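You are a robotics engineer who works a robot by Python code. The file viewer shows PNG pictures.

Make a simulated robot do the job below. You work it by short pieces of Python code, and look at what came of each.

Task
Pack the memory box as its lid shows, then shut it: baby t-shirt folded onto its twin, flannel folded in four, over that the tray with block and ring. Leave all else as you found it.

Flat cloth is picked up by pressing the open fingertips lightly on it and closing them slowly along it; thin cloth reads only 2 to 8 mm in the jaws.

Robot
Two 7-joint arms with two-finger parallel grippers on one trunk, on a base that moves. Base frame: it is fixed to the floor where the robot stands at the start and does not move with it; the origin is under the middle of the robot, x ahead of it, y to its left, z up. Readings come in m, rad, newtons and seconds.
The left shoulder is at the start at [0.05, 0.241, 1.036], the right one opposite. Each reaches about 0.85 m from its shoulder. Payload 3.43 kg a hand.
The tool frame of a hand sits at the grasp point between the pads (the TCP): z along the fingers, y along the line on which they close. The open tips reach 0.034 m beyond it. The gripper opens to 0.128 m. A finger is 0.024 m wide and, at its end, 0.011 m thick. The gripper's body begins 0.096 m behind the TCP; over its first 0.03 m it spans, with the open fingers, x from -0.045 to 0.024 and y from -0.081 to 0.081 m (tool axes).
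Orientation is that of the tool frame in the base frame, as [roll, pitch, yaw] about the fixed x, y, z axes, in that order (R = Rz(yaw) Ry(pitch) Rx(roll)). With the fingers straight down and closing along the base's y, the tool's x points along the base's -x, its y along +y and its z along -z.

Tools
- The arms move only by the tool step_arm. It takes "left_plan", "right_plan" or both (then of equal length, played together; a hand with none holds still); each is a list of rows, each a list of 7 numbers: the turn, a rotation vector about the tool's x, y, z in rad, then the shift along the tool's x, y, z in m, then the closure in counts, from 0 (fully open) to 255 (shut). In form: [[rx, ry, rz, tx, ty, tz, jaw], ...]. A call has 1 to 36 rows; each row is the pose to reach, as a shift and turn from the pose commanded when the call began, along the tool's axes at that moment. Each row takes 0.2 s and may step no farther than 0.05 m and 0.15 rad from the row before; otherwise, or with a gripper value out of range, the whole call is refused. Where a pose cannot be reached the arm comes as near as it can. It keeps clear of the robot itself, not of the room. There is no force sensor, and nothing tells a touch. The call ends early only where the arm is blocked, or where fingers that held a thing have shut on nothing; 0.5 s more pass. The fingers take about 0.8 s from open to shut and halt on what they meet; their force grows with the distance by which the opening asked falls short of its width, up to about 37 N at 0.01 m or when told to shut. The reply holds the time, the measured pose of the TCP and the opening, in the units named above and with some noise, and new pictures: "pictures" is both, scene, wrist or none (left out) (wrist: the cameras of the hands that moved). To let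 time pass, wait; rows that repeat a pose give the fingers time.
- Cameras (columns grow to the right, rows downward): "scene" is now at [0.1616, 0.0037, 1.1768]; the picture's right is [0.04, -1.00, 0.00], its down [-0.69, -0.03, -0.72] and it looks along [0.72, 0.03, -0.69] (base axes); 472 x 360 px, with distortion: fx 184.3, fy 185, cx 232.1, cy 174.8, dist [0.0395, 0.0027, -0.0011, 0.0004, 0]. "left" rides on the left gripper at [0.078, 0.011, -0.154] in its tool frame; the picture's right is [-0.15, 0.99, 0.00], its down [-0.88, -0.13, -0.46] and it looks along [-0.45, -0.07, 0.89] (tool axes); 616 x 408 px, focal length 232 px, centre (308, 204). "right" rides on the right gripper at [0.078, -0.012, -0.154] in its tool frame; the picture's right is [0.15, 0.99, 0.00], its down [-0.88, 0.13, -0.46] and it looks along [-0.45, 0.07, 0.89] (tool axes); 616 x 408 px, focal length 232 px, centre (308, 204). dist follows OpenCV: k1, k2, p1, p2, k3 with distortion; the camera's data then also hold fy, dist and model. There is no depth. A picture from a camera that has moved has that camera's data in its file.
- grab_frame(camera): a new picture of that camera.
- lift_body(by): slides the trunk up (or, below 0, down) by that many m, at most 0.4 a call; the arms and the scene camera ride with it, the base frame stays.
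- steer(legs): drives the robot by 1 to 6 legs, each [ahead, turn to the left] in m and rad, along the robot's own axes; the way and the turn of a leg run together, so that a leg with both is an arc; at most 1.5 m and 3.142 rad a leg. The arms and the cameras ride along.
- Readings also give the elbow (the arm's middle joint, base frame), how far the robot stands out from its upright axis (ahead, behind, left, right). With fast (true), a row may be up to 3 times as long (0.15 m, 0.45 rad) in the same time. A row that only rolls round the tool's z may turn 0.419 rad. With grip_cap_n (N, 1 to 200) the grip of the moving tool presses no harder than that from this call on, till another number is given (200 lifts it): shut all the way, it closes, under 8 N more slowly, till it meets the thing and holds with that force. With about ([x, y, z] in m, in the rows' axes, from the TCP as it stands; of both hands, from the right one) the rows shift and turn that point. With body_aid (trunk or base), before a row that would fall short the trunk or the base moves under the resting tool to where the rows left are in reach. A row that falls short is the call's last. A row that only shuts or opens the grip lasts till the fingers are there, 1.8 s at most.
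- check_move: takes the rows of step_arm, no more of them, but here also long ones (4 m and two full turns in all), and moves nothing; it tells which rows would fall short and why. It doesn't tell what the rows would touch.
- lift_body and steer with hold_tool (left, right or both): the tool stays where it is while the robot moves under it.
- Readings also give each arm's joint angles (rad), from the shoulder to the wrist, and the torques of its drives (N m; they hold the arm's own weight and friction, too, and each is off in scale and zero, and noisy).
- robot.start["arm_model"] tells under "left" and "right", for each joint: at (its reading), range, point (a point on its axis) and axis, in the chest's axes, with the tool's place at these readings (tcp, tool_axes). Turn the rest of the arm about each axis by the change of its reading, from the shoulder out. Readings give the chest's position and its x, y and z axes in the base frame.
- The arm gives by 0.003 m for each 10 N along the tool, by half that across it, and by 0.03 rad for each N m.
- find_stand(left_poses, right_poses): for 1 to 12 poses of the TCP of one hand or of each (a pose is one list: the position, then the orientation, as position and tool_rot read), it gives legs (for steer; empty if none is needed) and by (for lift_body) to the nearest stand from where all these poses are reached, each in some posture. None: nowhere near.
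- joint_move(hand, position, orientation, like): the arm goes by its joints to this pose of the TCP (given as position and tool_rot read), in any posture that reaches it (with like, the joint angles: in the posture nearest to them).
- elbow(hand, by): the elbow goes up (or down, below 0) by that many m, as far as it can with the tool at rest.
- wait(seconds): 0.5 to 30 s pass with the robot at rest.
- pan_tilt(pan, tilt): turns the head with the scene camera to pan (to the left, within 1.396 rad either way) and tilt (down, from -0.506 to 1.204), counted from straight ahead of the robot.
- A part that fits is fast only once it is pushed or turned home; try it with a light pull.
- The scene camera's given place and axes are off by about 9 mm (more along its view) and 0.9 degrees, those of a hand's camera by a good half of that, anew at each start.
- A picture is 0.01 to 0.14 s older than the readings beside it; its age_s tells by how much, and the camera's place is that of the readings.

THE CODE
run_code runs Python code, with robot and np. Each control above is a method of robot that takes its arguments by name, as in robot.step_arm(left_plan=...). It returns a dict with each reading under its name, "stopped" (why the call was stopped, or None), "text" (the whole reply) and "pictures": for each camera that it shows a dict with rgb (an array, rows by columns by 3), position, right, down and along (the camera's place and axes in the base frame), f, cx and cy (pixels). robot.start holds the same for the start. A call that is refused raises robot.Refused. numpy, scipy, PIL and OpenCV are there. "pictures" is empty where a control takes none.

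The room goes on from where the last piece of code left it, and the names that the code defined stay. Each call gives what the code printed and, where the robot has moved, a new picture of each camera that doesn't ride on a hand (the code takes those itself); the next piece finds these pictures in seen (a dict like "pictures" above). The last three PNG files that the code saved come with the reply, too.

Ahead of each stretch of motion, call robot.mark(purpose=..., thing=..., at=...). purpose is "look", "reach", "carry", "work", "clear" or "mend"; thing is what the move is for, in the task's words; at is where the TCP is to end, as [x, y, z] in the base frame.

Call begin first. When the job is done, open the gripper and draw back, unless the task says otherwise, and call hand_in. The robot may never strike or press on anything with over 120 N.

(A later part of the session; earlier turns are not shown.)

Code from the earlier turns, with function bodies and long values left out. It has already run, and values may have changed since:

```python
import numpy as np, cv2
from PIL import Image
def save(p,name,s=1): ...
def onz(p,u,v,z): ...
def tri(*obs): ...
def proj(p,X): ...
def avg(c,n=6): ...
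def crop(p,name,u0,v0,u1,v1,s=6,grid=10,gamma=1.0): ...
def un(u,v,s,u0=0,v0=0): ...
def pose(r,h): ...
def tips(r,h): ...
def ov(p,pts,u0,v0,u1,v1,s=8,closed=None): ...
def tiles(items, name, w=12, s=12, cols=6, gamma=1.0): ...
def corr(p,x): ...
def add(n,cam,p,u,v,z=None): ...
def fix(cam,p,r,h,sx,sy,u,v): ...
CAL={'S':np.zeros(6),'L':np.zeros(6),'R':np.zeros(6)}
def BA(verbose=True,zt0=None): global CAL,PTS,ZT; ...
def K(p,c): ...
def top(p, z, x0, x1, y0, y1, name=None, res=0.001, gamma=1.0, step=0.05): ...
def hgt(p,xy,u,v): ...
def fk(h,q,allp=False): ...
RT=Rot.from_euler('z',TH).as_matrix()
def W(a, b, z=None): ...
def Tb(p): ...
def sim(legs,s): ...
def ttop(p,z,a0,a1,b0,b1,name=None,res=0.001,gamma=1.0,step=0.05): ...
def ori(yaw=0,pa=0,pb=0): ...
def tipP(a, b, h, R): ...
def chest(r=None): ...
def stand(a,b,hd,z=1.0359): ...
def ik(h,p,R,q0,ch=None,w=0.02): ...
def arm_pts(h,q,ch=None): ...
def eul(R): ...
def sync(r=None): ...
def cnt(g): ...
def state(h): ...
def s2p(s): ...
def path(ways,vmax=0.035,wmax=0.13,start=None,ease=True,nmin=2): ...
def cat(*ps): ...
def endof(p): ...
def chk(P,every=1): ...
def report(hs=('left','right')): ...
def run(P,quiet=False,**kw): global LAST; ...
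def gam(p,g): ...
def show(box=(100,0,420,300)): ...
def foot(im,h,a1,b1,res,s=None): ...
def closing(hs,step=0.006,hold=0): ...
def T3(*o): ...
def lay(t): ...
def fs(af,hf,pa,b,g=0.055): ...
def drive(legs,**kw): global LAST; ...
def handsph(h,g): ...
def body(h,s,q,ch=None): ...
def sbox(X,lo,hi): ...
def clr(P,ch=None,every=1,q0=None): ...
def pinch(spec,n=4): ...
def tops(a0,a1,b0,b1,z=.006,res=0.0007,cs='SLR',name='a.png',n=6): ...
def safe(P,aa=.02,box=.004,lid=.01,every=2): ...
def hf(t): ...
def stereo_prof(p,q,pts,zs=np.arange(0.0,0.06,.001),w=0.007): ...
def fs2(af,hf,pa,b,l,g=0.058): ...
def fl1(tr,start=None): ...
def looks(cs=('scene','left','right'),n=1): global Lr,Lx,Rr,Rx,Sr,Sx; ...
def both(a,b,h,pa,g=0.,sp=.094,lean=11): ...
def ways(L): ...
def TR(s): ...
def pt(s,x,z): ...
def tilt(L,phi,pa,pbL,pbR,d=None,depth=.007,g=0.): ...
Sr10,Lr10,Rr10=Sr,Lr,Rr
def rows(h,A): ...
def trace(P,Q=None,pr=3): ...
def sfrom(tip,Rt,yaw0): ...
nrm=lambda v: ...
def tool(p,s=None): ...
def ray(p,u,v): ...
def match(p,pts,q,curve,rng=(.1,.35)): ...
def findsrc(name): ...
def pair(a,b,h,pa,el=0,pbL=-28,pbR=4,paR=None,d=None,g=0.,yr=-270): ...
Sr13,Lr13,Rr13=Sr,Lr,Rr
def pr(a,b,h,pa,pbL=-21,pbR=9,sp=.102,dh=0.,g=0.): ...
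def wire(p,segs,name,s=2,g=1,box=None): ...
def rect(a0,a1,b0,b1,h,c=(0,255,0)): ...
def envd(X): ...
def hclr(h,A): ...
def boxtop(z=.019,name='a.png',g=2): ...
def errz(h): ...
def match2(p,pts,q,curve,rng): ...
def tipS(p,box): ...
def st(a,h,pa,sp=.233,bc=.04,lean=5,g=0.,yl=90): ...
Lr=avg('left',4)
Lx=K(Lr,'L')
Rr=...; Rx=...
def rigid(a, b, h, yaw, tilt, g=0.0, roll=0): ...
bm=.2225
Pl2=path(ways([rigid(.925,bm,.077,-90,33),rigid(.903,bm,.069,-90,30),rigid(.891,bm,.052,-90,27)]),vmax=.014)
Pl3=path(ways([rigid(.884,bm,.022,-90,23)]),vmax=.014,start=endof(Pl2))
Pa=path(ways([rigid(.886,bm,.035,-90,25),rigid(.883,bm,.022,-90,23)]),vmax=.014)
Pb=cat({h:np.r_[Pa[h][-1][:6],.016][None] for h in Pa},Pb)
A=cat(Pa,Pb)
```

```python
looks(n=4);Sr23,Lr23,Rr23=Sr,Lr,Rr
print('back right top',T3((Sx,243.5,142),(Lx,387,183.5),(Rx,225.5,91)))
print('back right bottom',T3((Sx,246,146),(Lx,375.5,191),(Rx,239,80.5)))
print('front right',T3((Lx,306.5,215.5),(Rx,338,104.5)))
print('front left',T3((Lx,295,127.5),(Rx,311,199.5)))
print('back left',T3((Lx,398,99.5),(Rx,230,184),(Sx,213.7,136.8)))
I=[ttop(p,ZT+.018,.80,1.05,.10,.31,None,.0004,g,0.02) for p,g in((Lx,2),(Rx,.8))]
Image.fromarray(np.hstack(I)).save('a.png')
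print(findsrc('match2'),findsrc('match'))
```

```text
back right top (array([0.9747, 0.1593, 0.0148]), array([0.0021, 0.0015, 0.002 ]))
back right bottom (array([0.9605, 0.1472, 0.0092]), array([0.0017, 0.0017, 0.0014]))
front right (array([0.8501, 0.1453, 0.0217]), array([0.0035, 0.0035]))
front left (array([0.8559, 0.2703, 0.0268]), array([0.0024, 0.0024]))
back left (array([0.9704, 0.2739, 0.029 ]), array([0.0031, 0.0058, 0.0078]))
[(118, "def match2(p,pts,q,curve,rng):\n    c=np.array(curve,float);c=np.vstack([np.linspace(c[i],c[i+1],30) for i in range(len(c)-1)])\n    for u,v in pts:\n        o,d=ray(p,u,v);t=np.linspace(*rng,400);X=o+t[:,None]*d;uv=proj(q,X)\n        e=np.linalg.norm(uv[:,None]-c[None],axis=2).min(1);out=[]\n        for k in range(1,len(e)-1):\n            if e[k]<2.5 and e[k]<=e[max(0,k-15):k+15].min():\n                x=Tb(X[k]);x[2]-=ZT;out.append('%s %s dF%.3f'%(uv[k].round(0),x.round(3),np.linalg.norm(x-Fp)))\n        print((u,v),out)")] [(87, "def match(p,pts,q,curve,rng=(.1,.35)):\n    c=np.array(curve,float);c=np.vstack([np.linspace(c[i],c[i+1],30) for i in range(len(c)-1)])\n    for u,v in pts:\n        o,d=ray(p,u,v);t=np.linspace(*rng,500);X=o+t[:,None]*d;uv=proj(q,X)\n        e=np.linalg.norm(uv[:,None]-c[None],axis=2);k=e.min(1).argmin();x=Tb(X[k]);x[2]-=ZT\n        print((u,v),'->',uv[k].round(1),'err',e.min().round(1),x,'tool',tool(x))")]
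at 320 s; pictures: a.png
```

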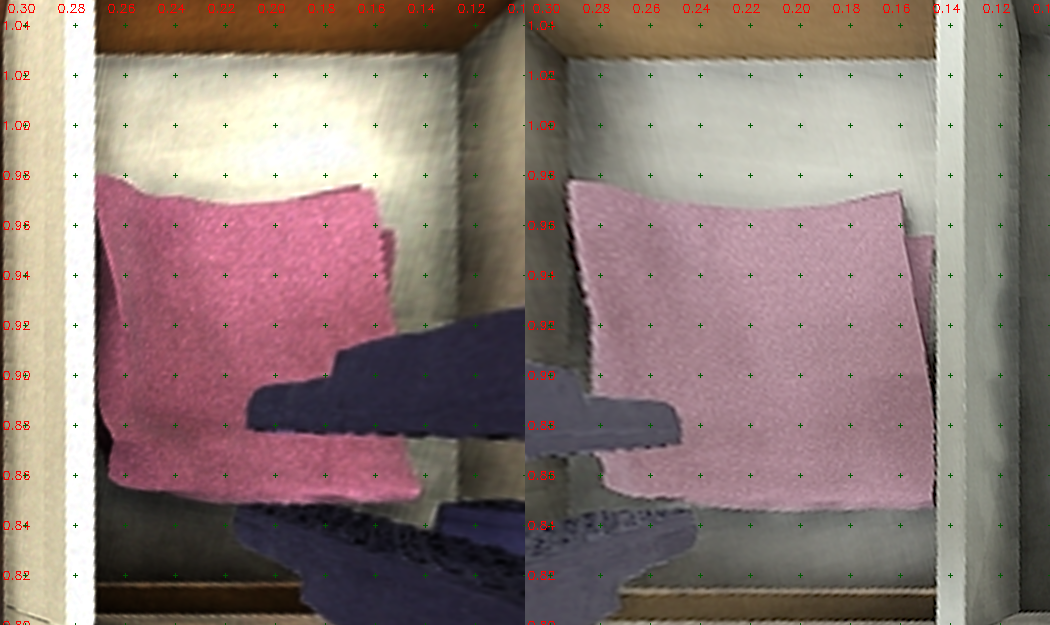

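```python
crop(Lx,'a.png',285,90,410,150,10,10,1.5);crop(Rx,'b.png',220,165,325,215,10,10,.8)
Fp=np.zeros(3)
match2(Lx,[(390,102),(380,106.5),(370,111.5),(360,116),(350,120),(340,124)],Rx,[(230,184.5),(245,187),(262,190),(285,196),(311,199.5)],(.2,.36))
```

```text
(390, 102) ['[235. 185.] [0.961 0.277 0.034] dF1.000']
(380, 106.5) ['[242. 186.] [0.949 0.275 0.034] dF0.989']
(370, 111.5) ['[250. 188.] [0.938 0.273 0.036] dF0.977']
(360, 116) ['[257. 189.] [0.926 0.27  0.036] dF0.966']
(350, 120) ['[265. 191.] [0.915 0.269 0.037] dF0.954']
(340, 124) ['[273. 193.] [0.904 0.268 0.038] dF0.943']
at 320 s; pictures: a.png, b.png
```

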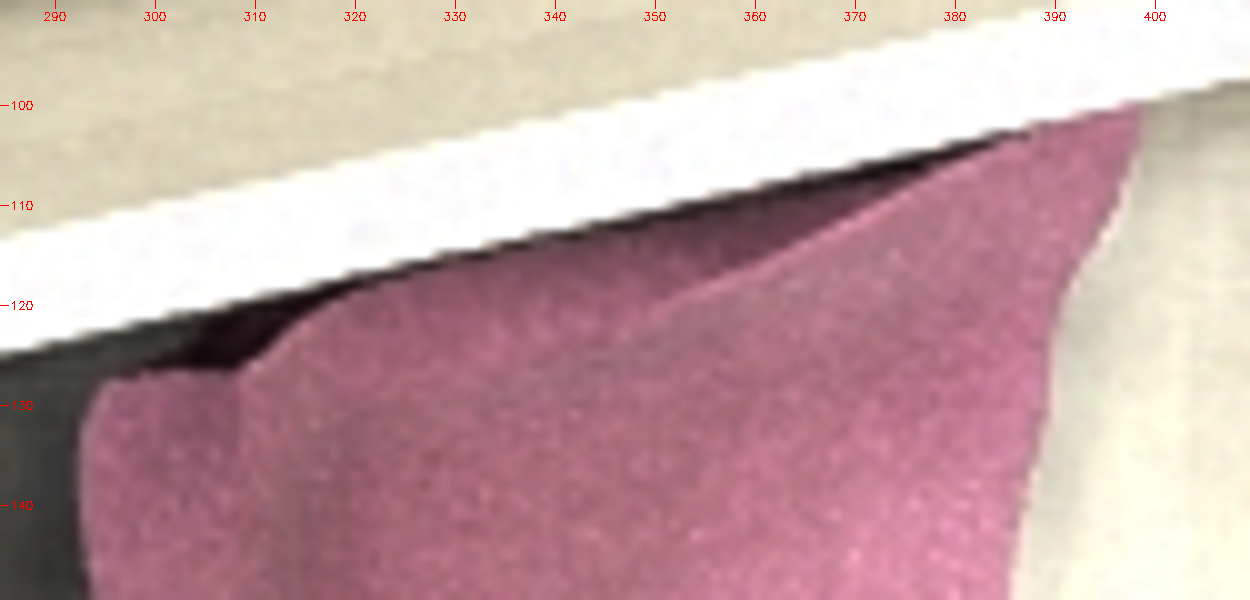

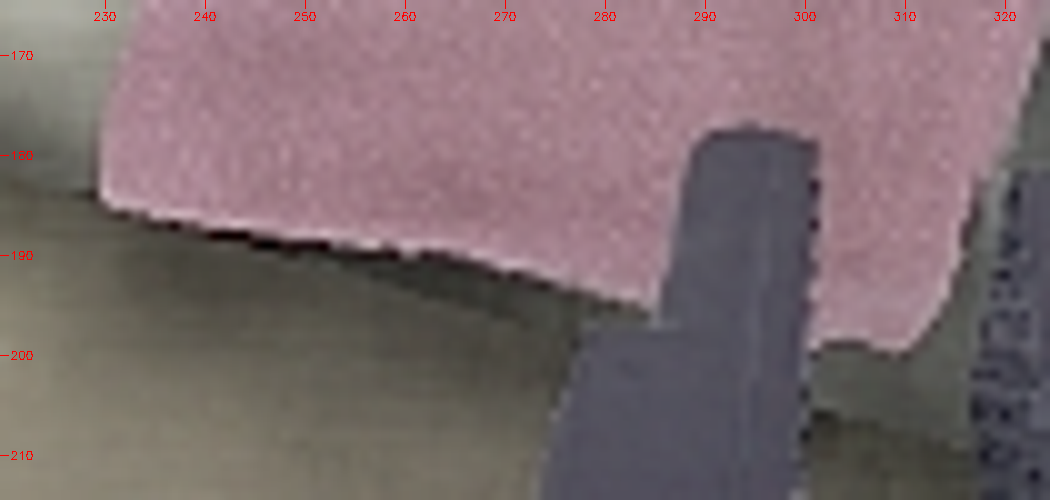

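```python
looks(cs=('scene',),n=10);Sr23=Sr
crop(Sx,'a.png',70,155,210,245,9,10,1.6)
save(gam(Lx,2.5),'b.png',2)
names=[k for k,v in globals().items() if isinstance(v,dict) and 'rgb' in v]
for k in names:
    p=globals()[k];X=W(.70,.376,ZT+.02);o=np.array(p['position']);d=(X-o)@np.array(p['along'])
    if d>0:
        uv=proj(p,X[None])[0]
        if 0<uv[0]<p['rgb'].shape[1] and 0<uv[1]<p['rgb'].shape[0]: print(k,uv.round(0),round(d,2),Tb(o))
print(findsrc('K'),findsrc('wire'),findsrc('rect'),findsrc('T3'))
```

```text
p [136. 214.] 0.45 [0.4862 0.1013 1.1771]
L0 [427. 250.] 0.45 [0.4066 0.1575 1.159 ]
R0 [542. 369.] 0.5 [ 0.2963 -0.252   1.0819]
S [160. 134.] 0.7 [0.1433 0.0216 1.181 ]
Sr [146. 198.] 0.49 [0.4365 0.0972 1.1783]
Sx [150. 190.] 0.5 [0.421  0.0987 1.1842]
Lr [59. 35.] 0.17 [0.8257 0.3579 1.0462]
Lx [54. 28.] 0.17 [0.8268 0.3547 1.0439]
Rr [394. 270.] 0.37 [0.8242 0.0751 1.0401]
Rx [394. 273.] 0.37 [0.8266 0.0707 1.044 ]
S6 [115. 207.] 0.46 [0.4286 0.0765 1.1767]
L6 [537.  37.] 0.24 [0.6913 0.1309 1.0962]
R6 [568. 257.] 0.37 [ 0.4921 -0.0487  1.0863]
S7 [115. 207.] 0.47 [0.4276 0.0763 1.1763]
R7 [575. 337.] 0.27 [0.4854 0.0279 0.9688]
Sr8 [136. 214.] 0.45 [0.4862 0.1013 1.1772]
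Sr9 [136. 214.] 0.45 [0.4862 0.1013 1.1772]
Sr10 [136. 214.] 0.45 [0.4861 0.1014 1.1775]
Lr10 [264. 101.] 0.47 [0.7178 0.1516 1.266 ]
Rr10 [270. 146.] 0.5 [ 0.6962 -0.0104  1.1421]
Sr11 [136. 214.] 0.45 [0.4862 0.1014 1.1774]
Lr11 [265. 101.] 0.47 [0.7194 0.152  1.2662]
Rr11 [267. 147.] 0.48 [0.7022 0.0055 1.1342]
Sr12 [136. 214.] 0.45 [0.4862 0.1013 1.1766]
Lr12 [339. 287.] 0.46 [0.708  0.2314 1.2656]
Rr12 [314. 146.] 0.57 [ 0.735  -0.1171  1.1113]
R_ [383. 165.] 0.47 [ 0.696  -0.0578  1.0567]
Ra [375. 161.] 0.47 [ 0.6788 -0.046   1.0503]
R12 [315. 150.] 0.57 [ 0.7382 -0.1224  1.112 ]
S12 [141. 205.] 0.47 [0.4706 0.1028 1.1825]
Sr13 [136. 214.] 0.45 [0.4863 0.1013 1.1775]
Lr13 [395. 284.] 0.41 [0.6985 0.247  1.2351]
Rr13 [355. 234.] 0.53 [0.7313 0.0037 1.1953]
Sr14 [136. 214.] 0.45 [0.486  0.1013 1.1777]
Lr14 [603. 387.] 0.14 [0.7942 0.2388 0.9832]
Rr14 [424. 389.] 0.28 [0.8231 0.0456 0.9625]
Sr15 [136. 214.] 0.45 [0.4863 0.1013 1.1776]
Lr15 [490. 298.] 0.35 [0.7676 0.2424 1.2461]
Rr15 [383. 178.] 0.56 [ 0.7664 -0.1254  1.1109]
Sr16 [137. 214.] 0.45 [0.4862 0.1014 1.1778]
Rr16 [383. 178.] 0.56 [ 0.766  -0.1247  1.111 ]
Sr17 [136. 214.] 0.45 [0.4863 0.1013 1.1769]
Sr18 [136. 214.] 0.45 [0.4861 0.1013 1.1771]
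Rr18 [278. 157.] 0.75 [ 0.6569 -0.2827  1.1906]
Sr20 [146. 198.] 0.49 [0.4363 0.0973 1.1777]
Sr21 [146. 198.] 0.49 [0.4364 0.0972 1.1776]
Rr21 [514. 346.] 0.3 [0.8887 0.0765 1.0688]
Sr22 [146. 198.] 0.49 [0.4366 0.0972 1.1778]
Rr22 [487. 385.] 0.27 [0.8667 0.0753 0.9965]
Sr23 [146. 198.] 0.49 [0.4365 0.0972 1.1783]
Lr23 [59. 35.] 0.17 [0.8257 0.3579 1.0462]
Rr23 [394. 270.] 0.37 [0.8242 0.0751 1.0401]
[(6, 'def K(p,c): return corr(p,CAL[c])')] [(100, "def wire(p,segs,name,s=2,g=1,box=None):\n    rgb=(255*(p['rgb']/255.)**g).astype(np.uint8)\n    u0,v0,u1,v1=box or (0,0,rgb.shape[1],rgb.shape[0])\n    im=np.array(Image.fromarray(rgb[v0:v1,u0:u1]).resize(((u1-u0)*s,(v1-v0)*s),Image.BICUBIC)).copy()\n    for A,B,*c in segs:\n        X=np.linspace(A,B,40);X=(X+[0,0,ZT])@RT.T\n        ok=((X-p['position'])@p['along'])>.03\n        if ok.sum()<2: continue\n        uv=proj(p,X[ok]);q=np.clip(((uv-[u0,v0]+.5)*s-.5)*16,-1e6,1e6).astype(np.int32)\n        cv2.polylines(im,[q],False,c[0] if c else(0,255,0),1,cv2.LINE_AA,4)\n    Image.fromarray(im).save(name)")] [(100, 'def rect(a0,a1,b0,b1,h,c=(0,255,0)):\n    P=[(a0,b0,h),(a1,b0,h),(a1,b1,h),(a0,b1,h)];return [(P[i],P[(i+1)%4],c) for i in range(4)]')] [(20, 'def T3(*o):\n    x,e=tri(*o);t=Tb(x);t[2]-=ZT;return t,e')]
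at 320 s; pictures: a.png, b.png
```

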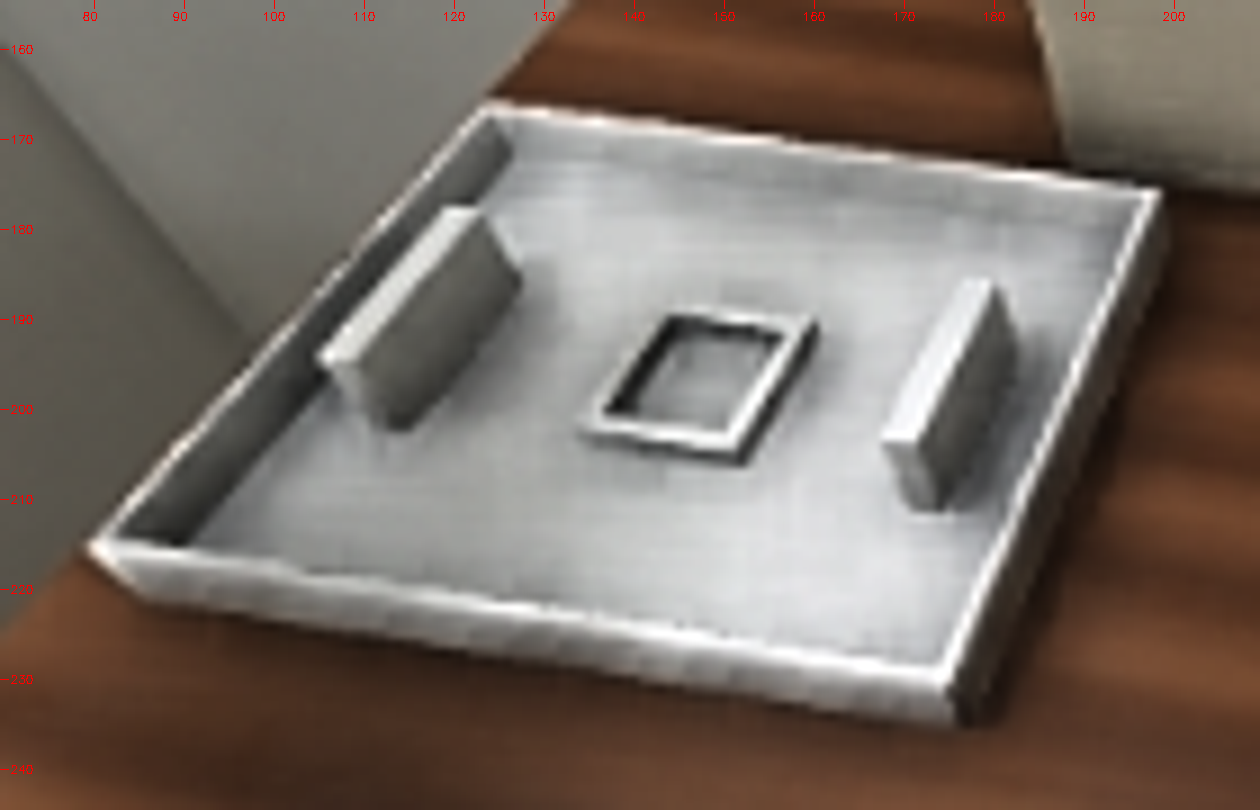

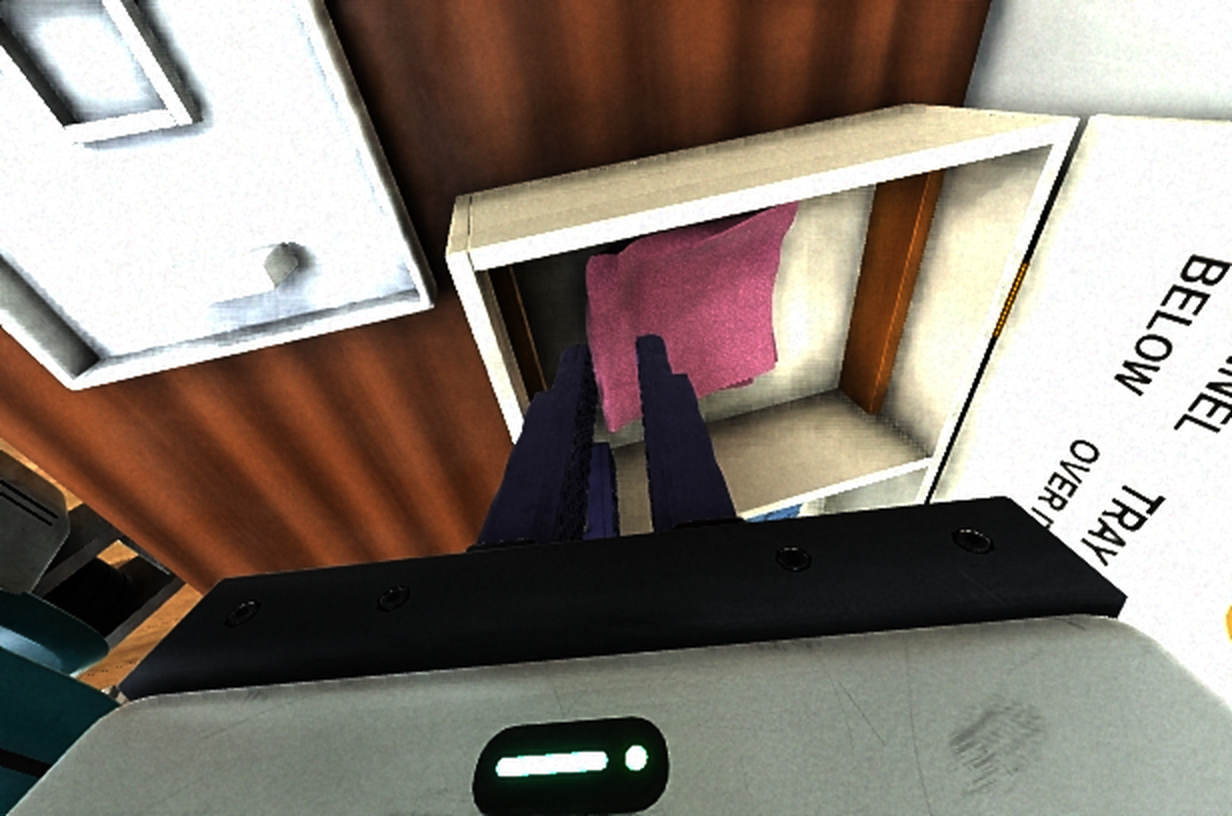

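```python
def around(p,pts,m=12):
    uv=proj(p,np.array([W(a,b,ZT+h) for a,b,h in pts]));H,Wd=p['rgb'].shape[:2]
    return (max(0,int(uv[:,0].min()-m)),max(0,int(uv[:,1].min()-m)),min(Wd,int(uv[:,0].max()+m)),min(H,int(uv[:,1].max()+m)))
tp=[(a,b,h) for a in(.61,.79) for b in(.26,.49) for h in(0,.04)]
for nm,p,g in(('a',K(Lr10,'L'),3),('b',K(Lr13,'L'),3),('c',K(Rr23,'R'),2)):
    bx=around(p,tp);s=int(min(1200/(bx[2]-bx[0]),1000/(bx[3]-bx[1])));print(bx,s);crop(p,nm+'.png',*bx,s,10,g)
```

```text
(194, 18, 331, 176) 6
(326, 202, 477, 381) 5
(311, 182, 520, 342) 5
at 320 s; pictures: a.png, b.png, c.png
```

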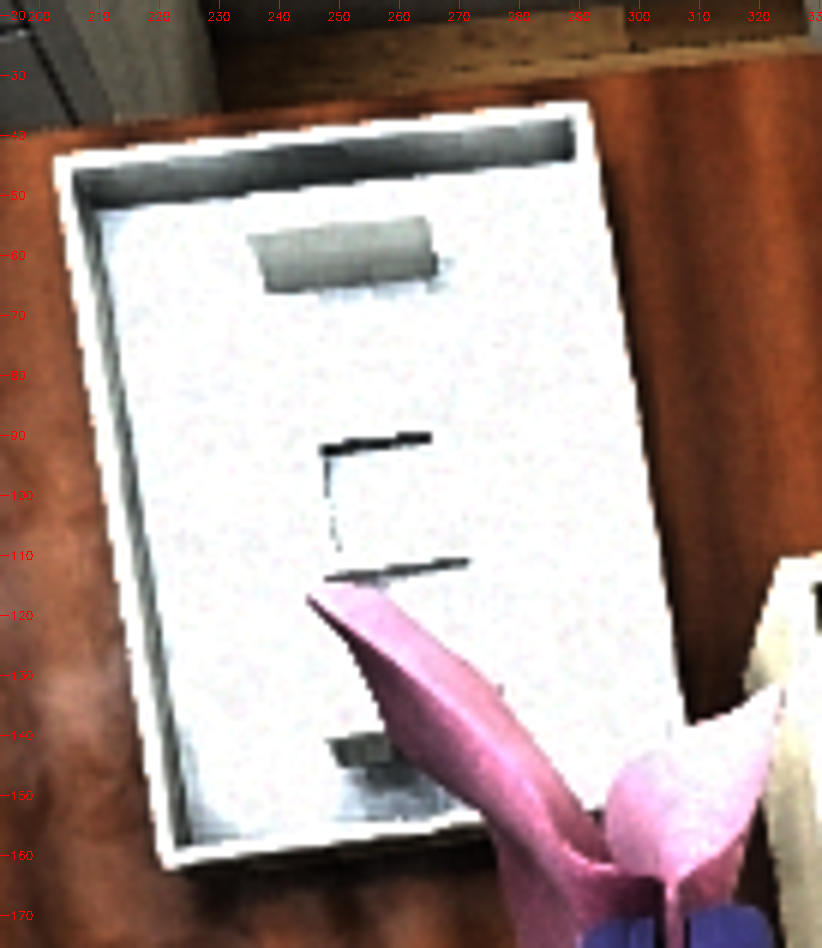

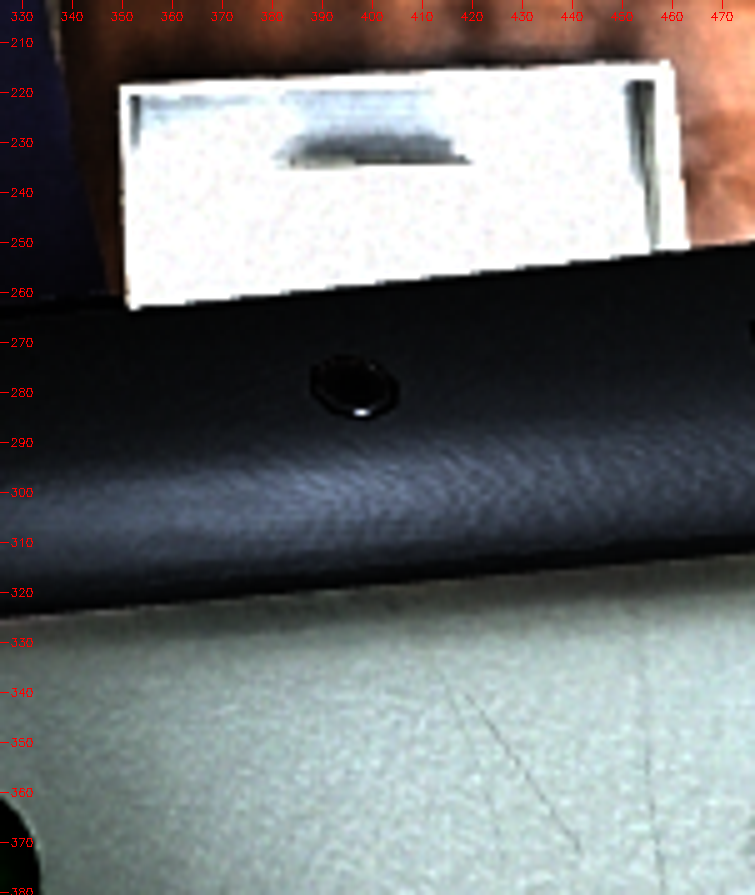

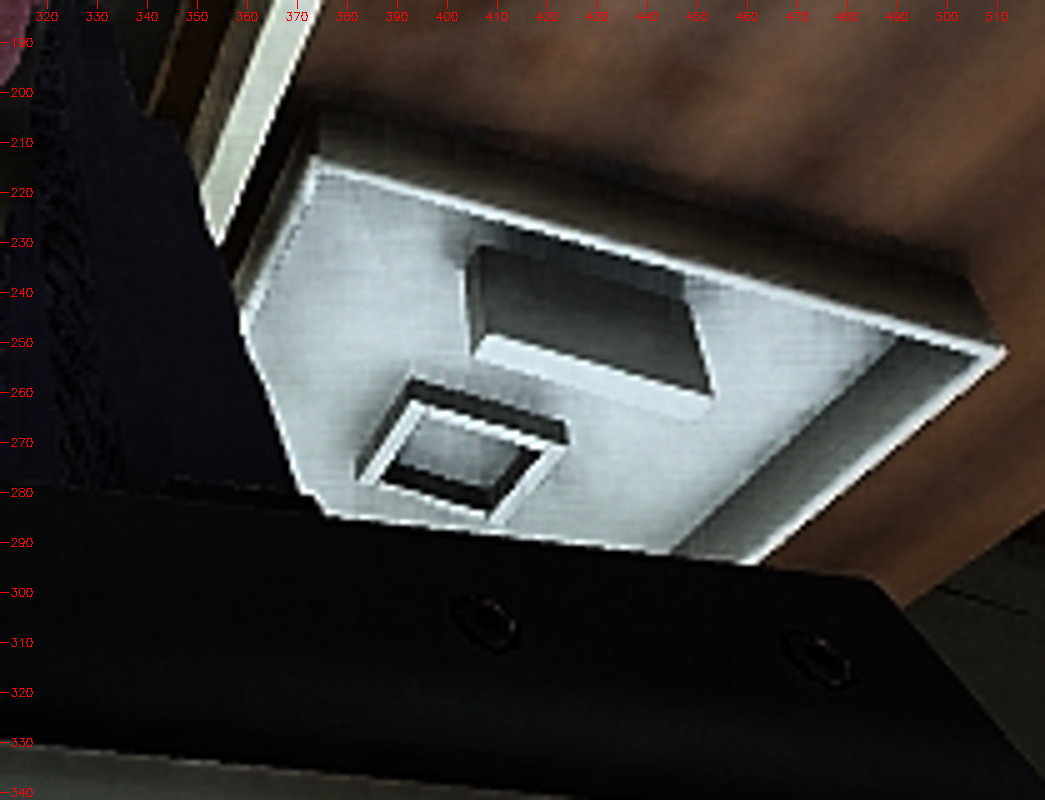

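```python
from scipy.optimize import least_squares
S23=K(Sr23,'S');L23=K(Lr23,'L');R23=K(Rr23,'R');L10=K(Lr10,'L');L13=K(Lr13,'L')
def tpt(x,k):
    a,b,yw,Wd,Ln,H,hb,hw,ht,hh,ns,nh,fl=x
    part,sa,sb,top=k   # sa: -1 front, +1 back ; sb: -1 right, +1 left
    if part=='o': u,v,z=sa*Wd/2,sb*Ln/2,H if top else 0
    elif part in'rl': u,v,z=sa*hw/2,(hb if part=='l' else -hb)+sb*ht/2,hh if top else fl
    else: u,v,z=sa*ns/2,sb*ns/2,nh if top else fl
    c,s=np.cos(yw),np.sin(yw);return W(a+c*u-s*v,b+s*u+c*v,ZT+z)
OB=[(S23,('o',-1,1,1),79.3,214.8),(S23,('o',1,1,1),123.2,165.6),(S23,('o',1,-1,1),199,175.3),(S23,('o',-1,-1,1),175,230.2),(S23,('o',-1,-1,0),176.8,235.6),(S23,('o',-1,1,0),85.5,221.5),
(S23,('r',-1,1,1),167.5,203.7),(S23,('r',-1,-1,1),171.8,204.3),(S23,('r',1,-1,1),180,185.6),(S23,('r',1,1,1),176.3,185.3),(S23,('r',-1,-1,0),174.3,211.3),
(S23,('l',-1,1,1),104.7,194),(S23,('l',-1,-1,1),108.7,194.7),(S23,('l',1,-1,1),122.7,177.6),(S23,('l',1,1,1),119,177.4),(S23,('l',-1,-1,0),114.7,202.5),(S23,('l',1,-1,0),127.7,186),
(S23,('n',-1,1,1),134,202),(S23,('n',-1,-1,1),151.6,204.4),(S23,('n',1,-1,1),160.3,189.7),(S23,('n',1,1,1),143.5,188.3),
(L10,('o',-1,1,1),202.2,43.5),(L10,('o',1,1,1),291.7,34.3),(L10,('o',-1,-1,1),220.5,162.5),(L13,('o',1,-1,1),349.5,218.8),(L13,('o',-1,-1,1),460,213.5),
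(R23,('o',1,-1,1),373,212.5),(R23,('o',-1,-1,1),512,252),(R23,('o',-1,-1,0),503,231.5),(R23,('r',1,-1,1),407.3,248),(R23,('r',-1,-1,1),453.4,261),(R23,('r',-1,1,1),449.5,265.3),(R23,('r',1,1,1),405,252.7),(R23,('r',1,-1,0),407,230.7),(R23,('r',-1,-1,0),448,241.7),
(R23,('n',1,-1,1),394,261),(R23,('n',-1,-1,1),424.5,270),(R23,('n',1,1,1),382.3,277.8),(L23,('o',-1,-1,1),37.5,195),(L23,('o',1,-1,1),216,154)]
def res(x): return np.concatenate([proj(p,tpt(x,k)[None])[0]-(u,v) for p,k,u,v in OB])
r=least_squares(res,[.70,.376,0,.17,.228,.027,.082,.05,.008,.04,.044,.012,.004]);XT=r.x
print(dict(zip('a b yaw W L H hb hw ht hh ns nh fl'.split(),XT.round(4))));print(np.round(r.fun.reshape(-1,2),1).tolist())
print(CAL,findsrc('corr'))
```

```text
{'a': np.float64(0.6849), 'b': np.float64(0.3778), 'yaw': np.float64(0.0084), 'W': np.float64(0.172), 'L': np.float64(0.2343), 'H': np.float64(0.0263), 'hb': np.float64(0.081), 'hw': np.float64(0.0583), 'ht': np.float64(0.0099), 'hh': np.float64(0.0411), 'ns': np.float64(0.0481), 'nh': np.float64(0.0155), 'fl': np.float64(0.0085)}
[[0.1, 0.3], [-0.1, 0.3], [-0.4, -0.0], [0.7, -0.7], [1.4, -0.4], [0.3, -0.5], [-0.3, -1.2], [-0.7, -1.3], [0.0, -0.5], [0.1, -0.7], [-0.1, -0.6], [0.4, -0.1], [0.1, -0.3], [0.0, 0.0], [0.3, -0.2], [0.1, -0.3], [-0.1, -0.4], [-0.4, -0.3], [-0.3, -0.2], [-0.6, 0.2], [-0.3, -0.6], [0.1, 0.3], [-1.7, -0.2], [1.2, 0.2], [0.4, 0.9], [-1.3, 1.2], [-0.1, -1.2], [0.6, -2.6], [1.2, 2.5], [0.5, -0.4], [0.0, -0.5], [-0.2, -0.3], [-0.3, -0.5], [-0.9, -0.6], [0.2, 0.1], [-0.8, -0.2], [-0.2, -0.2], [0.1, -0.4], [-2.3, 1.4], [-1.0, 0.0]]
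{'S': array([-0.0043,  0.006 , -0.015 , -0.0287,  0.0018,  0.0055]), 'L': array([ 0.001 ,  0.0008,  0.0039, -0.0026, -0.0027, -0.0055]), 'R': array([-0.0027, -0.0014, -0.0055,  0.0113,  0.0042, -0.0023])} [(5, "def corr(p,x):\n    A=np.stack([p['right'],p['down'],p['along']],1)\n    U,_,Vt=np.linalg.svd(A);A=U@Vt\n    q=dict(p);q['position']=np.array(p['position'])+A@x[:3]\n    B=A@Rot.from_rotvec(x[3:]).as_matrix()\n    q['right'],q['down'],q['along']=B.T\n    return q")]
at 320 s; pictures: none, as the robot has not moved
```

```python
from scipy.ndimage import map_coordinates,gaussian_filter
PM=dict(ba=.923,bb=.095,by=0.,bA=.25,bB=.418,bw=.008,bd=.021,dw=.008,rim=.096,bf=.009,lw=.009,lh=.047,
        ta=XT[0],tb=XT[1],ty=XT[2],tW=.171,tL=.232,tH=.0263,tw=.004,tf=.005,hb=.081,hw=.058,ht=.01,hh=.041,ns=.048,nw=.004,nh=.0145,dz=0.)
def RZ(t): c,s=np.cos(t),np.sin(t);return np.array([[c,-s,0],[s,c,0],[0,0,1.]])
def boxparts(m):
    A,B,w,H,f=m['bA']/2,m['bB']/2,m['bw'],m['rim'],m['bf'];d0,d1=m['bd']-m['dw']/2,m['bd']+m['dw']/2;l=m['lw'];lh=m['lh']
    sol=[((-A,-B,0),(-A+w,B,H)),((A-w,-B,0),(A,B,H)),((-A,-B,0),(A,-B+w,H)),((-A,B-w,0),(A,B,H)),((-A,d0,0),(A,d1,H)),((-A+w,d1,0),(-A+w+l,B-w,lh)),((A-w-l,d1,0),(A-w,B-w,lh))]
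    def rc(a0,a1,b0,b1,h): P=[(a0,b0,h),(a1,b0,h),(a1,b1,h),(a0,b1,h)];return [(P[i],P[(i+1)%4]) for i in range(4)]
    E=rc(-A,A,-B,B,H)+rc(-A+w,A-w,d1,B-w,H)+rc(-A+w,A-w,-B+w,d0,H)+[((sa*A,sb*B,.01),(sa*A,sb*B,H)) for sa,sb in((-1,-1),(-1,1),(1,1))]
    E+=[((s*a,d1,h),(s*a,B-w,h)) for s in(-1,1) for a,h in((A-w,lh),(A-w-l,lh),(A-w-l,f))]+[((-A+w+l,b,f),(A-w-l,b,f)) for b in(d1,B-w)]
    E+=[((s*(A-w-l),b,f),(s*(A-w-l),b,lh)) for s in(-1,1) for b in(d1,B-w)]
    return sol,E
def trayparts(m):
    A,B,w,H,f=m['tW']/2,m['tL']/2,m['tw'],m['tH'],m['tf'];n=m['ns']/2;k=m['nw']
    sol=[((-A,-B,0),(-A+w,B,H)),((A-w,-B,0),(A,B,H)),((-A,-B,0),(A,-B+w,H)),((-A,B-w,0),(A,B,H)),((-A,-B,0),(A,B,f))]
    sol+=[((-n,-n,0),(-n+k,n,m['nh'])),((n-k,-n,0),(n,n,m['nh'])),((-n,-n,0),(n,-n+k,m['nh'])),((-n,n-k,0),(n,n,m['nh']))]
    def rc(a0,a1,b0,b1,h): P=[(a0,b0,h),(a1,b0,h),(a1,b1,h),(a0,b1,h)];return [(P[i],P[(i+1)%4]) for i in range(4)]
    E=rc(-A,A,-B,B,H)+rc(-A+w,A-w,-B+w,B-w,H)+rc(-A+w,A-w,-B+w,B-w,f)+rc(-n,n,-n,n,m['nh'])+rc(-n+k,n-k,-n+k,n-k,m['nh'])+rc(-n,n,-n,n,f)+rc(-n+k,n-k,-n+k,n-k,f)
    E+=[((sa*A,sb*B,0),(sa*A,sb*B,H)) for sa in(-1,1) for sb in(-1,1)]
    for s in(-1,1):
        b0,b1=s*m['hb']-m['ht']/2,s*m['hb']+m['ht']/2;u=m['hw']/2
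        sol.append(((-u,b0,0),(u,b1,m['hh'])));E+=rc(-u,u,b0,b1,m['hh'])+rc(-u,u,b0,b1,f)+[((x,y,f),(x,y,m['hh'])) for x in(-u,u) for y in(b0,b1)]
    return sol,E
def objs(m,tray=None):
    """list of (R,origin (base frame),solids,edges)"""
    o=[(RT@RZ(m['by']),W(m['ba'],m['bb'],ZT+m['dz']),*boxparts(m))]
    o.append((*(tray or (RT@RZ(m['ty']),W(m['ta'],m['tb'],ZT+m['dz']))),*trayparts(m)))
    return o
def edges(O): return np.concatenate([np.array(E,float)@R.T+c for R,c,S,E in O])
def hidden(O,o,X,eps=.0007):
    hid=np.zeros(len(X),bool)
    for R,c,S,E in O:
        ol=(o-c)@R;D=(X-o)@R;D=np.where(np.abs(D)<1e-9,1e-9,D)
        for lo,hi in S:
            t0=(np.array(lo)+eps*.4-ol)/D;t1=(np.array(hi)-eps*.4-ol)/D;a=np.minimum(t0,t1).max(1);b=np.maximum(t0,t1).min(1)
            hid|=(a<b)&(a<1)&(b>0)
    return hid
def occl(p,cam):
    im=p['rgb'].astype(float);R_,G_,B_=im[...,0],im[...,1],im[...,2]
    m=((B_>G_*1.1+3)&(B_>R_*1.02))|((R_>G_*1.12+4)&(B_>G_*1.02))   # purple, blue, pink
    m=cv2.morphologyEx(m.astype(np.uint8),cv2.MORPH_OPEN,np.ones((2,2),np.uint8))
    if cam!='S':
        P=np.array([(308,408),(0,408),(60,342),(108,286),(502,246),(566,296),(616,408)] if cam=='L' else[(0,408),(94,302),(138,257),(488,296),(528,346),(616,408)]);cv2.fillPoly(m,[P],1)
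    return cv2.dilate(m,np.ones((7,7),np.uint8))>0
def find(p,cam,O,rng=2.5,step=4,use=None,mask=None):
    E=edges(O);o=np.array(p['position']);g=gaussian_filter((p['rgb']/255.).mean(2),.5);H,Wd=g.shape;M=occl(p,cam) if mask is None else mask
    I=[];T=[]
    for i,(A,B) in enumerate(E):
        if use is not None and not use(i): continue
        d=np.linalg.norm((A+B)/2-o);n=max(2,int(np.linalg.norm(B-A)/d*p['f']/step))
        t=(np.arange(n)+.5)/n;I+=[i]*n;T+=list(.04+.92*t)
    I=np.array(I);T=np.array(T);X=E[I,0]+T[:,None]*(E[I,1]-E[I,0]);ok=((X-o)@p['along']>.04)&~hidden(O,o,X);I,T,X=I[ok],T[ok],X[ok]
    if len(I)==0: return None
    uv=proj(p,X);tg=proj(p,X+1e-3*(E[I,1]-E[I,0]))-uv;tg/=np.linalg.norm(tg,axis=1)[:,None]+1e-12;nn=np.c_[-tg[:,1],tg[:,0]]
    ok=(uv[:,0]>5)&(uv[:,0]<Wd-6)&(uv[:,1]>5)&(uv[:,1]<H-6);I,T,uv,tg,nn=I[ok],T[ok],uv[ok],tg[ok],nn[ok]
    ok=~M[uv[:,1].astype(int),uv[:,0].astype(int)];I,T,uv,tg,nn=I[ok],T[ok],uv[ok],tg[ok],nn[ok]
    if len(I)==0: return None
    s=np.arange(-rng-1,rng+1.01,.25);Q=uv[:,None,None]+s[None,:,None,None]*nn[:,None,None]+np.array([-1.5,-.5,.5,1.5])[None,None,:,None]*tg[:,None,None]
    pr=map_coordinates(g,[Q[...,1],Q[...,0]],order=3,mode='nearest').mean(2);gr=np.abs(pr[:,4:]-pr[:,:-4]);sc=s[2:-2]
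    out=[]
    for k in range(len(I)):
        y=gr[k];pk=[j for j in range(1,len(y)-1) if y[j]>=y[j-1] and y[j]>y[j+1] and y[j]>max(.03,.35*y.max()) and abs(sc[j])<=rng]
        if not pk: continue
        j=min(pk,key=lambda j:abs(sc[j]));x=sc[j]+.25*.5*(y[j-1]-y[j+1])/(y[j-1]-2*y[j]+y[j+1]-1e-12)
        out.append((I[k],T[k],*(uv[k]+x*nn[k]),*nn[k],y[j]))
    return np.array(out) if out else None
def overlay(p,O,name,box=None,s=3,g=1,F=None):
    rgb=(255*(p['rgb']/255.)**g).astype(np.uint8);u0,v0,u1,v1=box or(0,0,rgb.shape[1],rgb.shape[0]);o=np.array(p['position'])
    im=np.array(Image.fromarray(rgb[v0:v1,u0:u1]).resize(((u1-u0)*s,(v1-v0)*s),Image.BICUBIC)).copy()
    for A,B in edges(O):
        X=np.linspace(A,B,max(4,int(np.linalg.norm(B-A)/.003)));X=X[((X-o)@p['along']>.04)&~hidden(O,o,X)]
        if len(X):
            for q in((proj(p,X)-[u0,v0]+.5)*s-.5):
                if abs(q).max()<1e4: cv2.circle(im,(int(round(q[0])),int(round(q[1]))),1,(255,0,0),-1)
    if F is not None:
        for q in((F[:,2:4]-[u0,v0]+.5)*s-.5): cv2.circle(im,(int(round(q[0])),int(round(q[1]))),1,(0,255,0),-1)
    Image.fromarray(im).save(name)
O=objs(PM)
overlay(L23,O,'a.png',s=2,g=2,F=find(L23,'L',O));overlay(R23,O,'b.png',s=2,F=find(R23,'R',O));overlay(S23,O,'c.png',(70,95,360,245),4,F=find(S23,'S',O))
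```

```text
at 320 s; pictures: a.png, b.png, c.png
```

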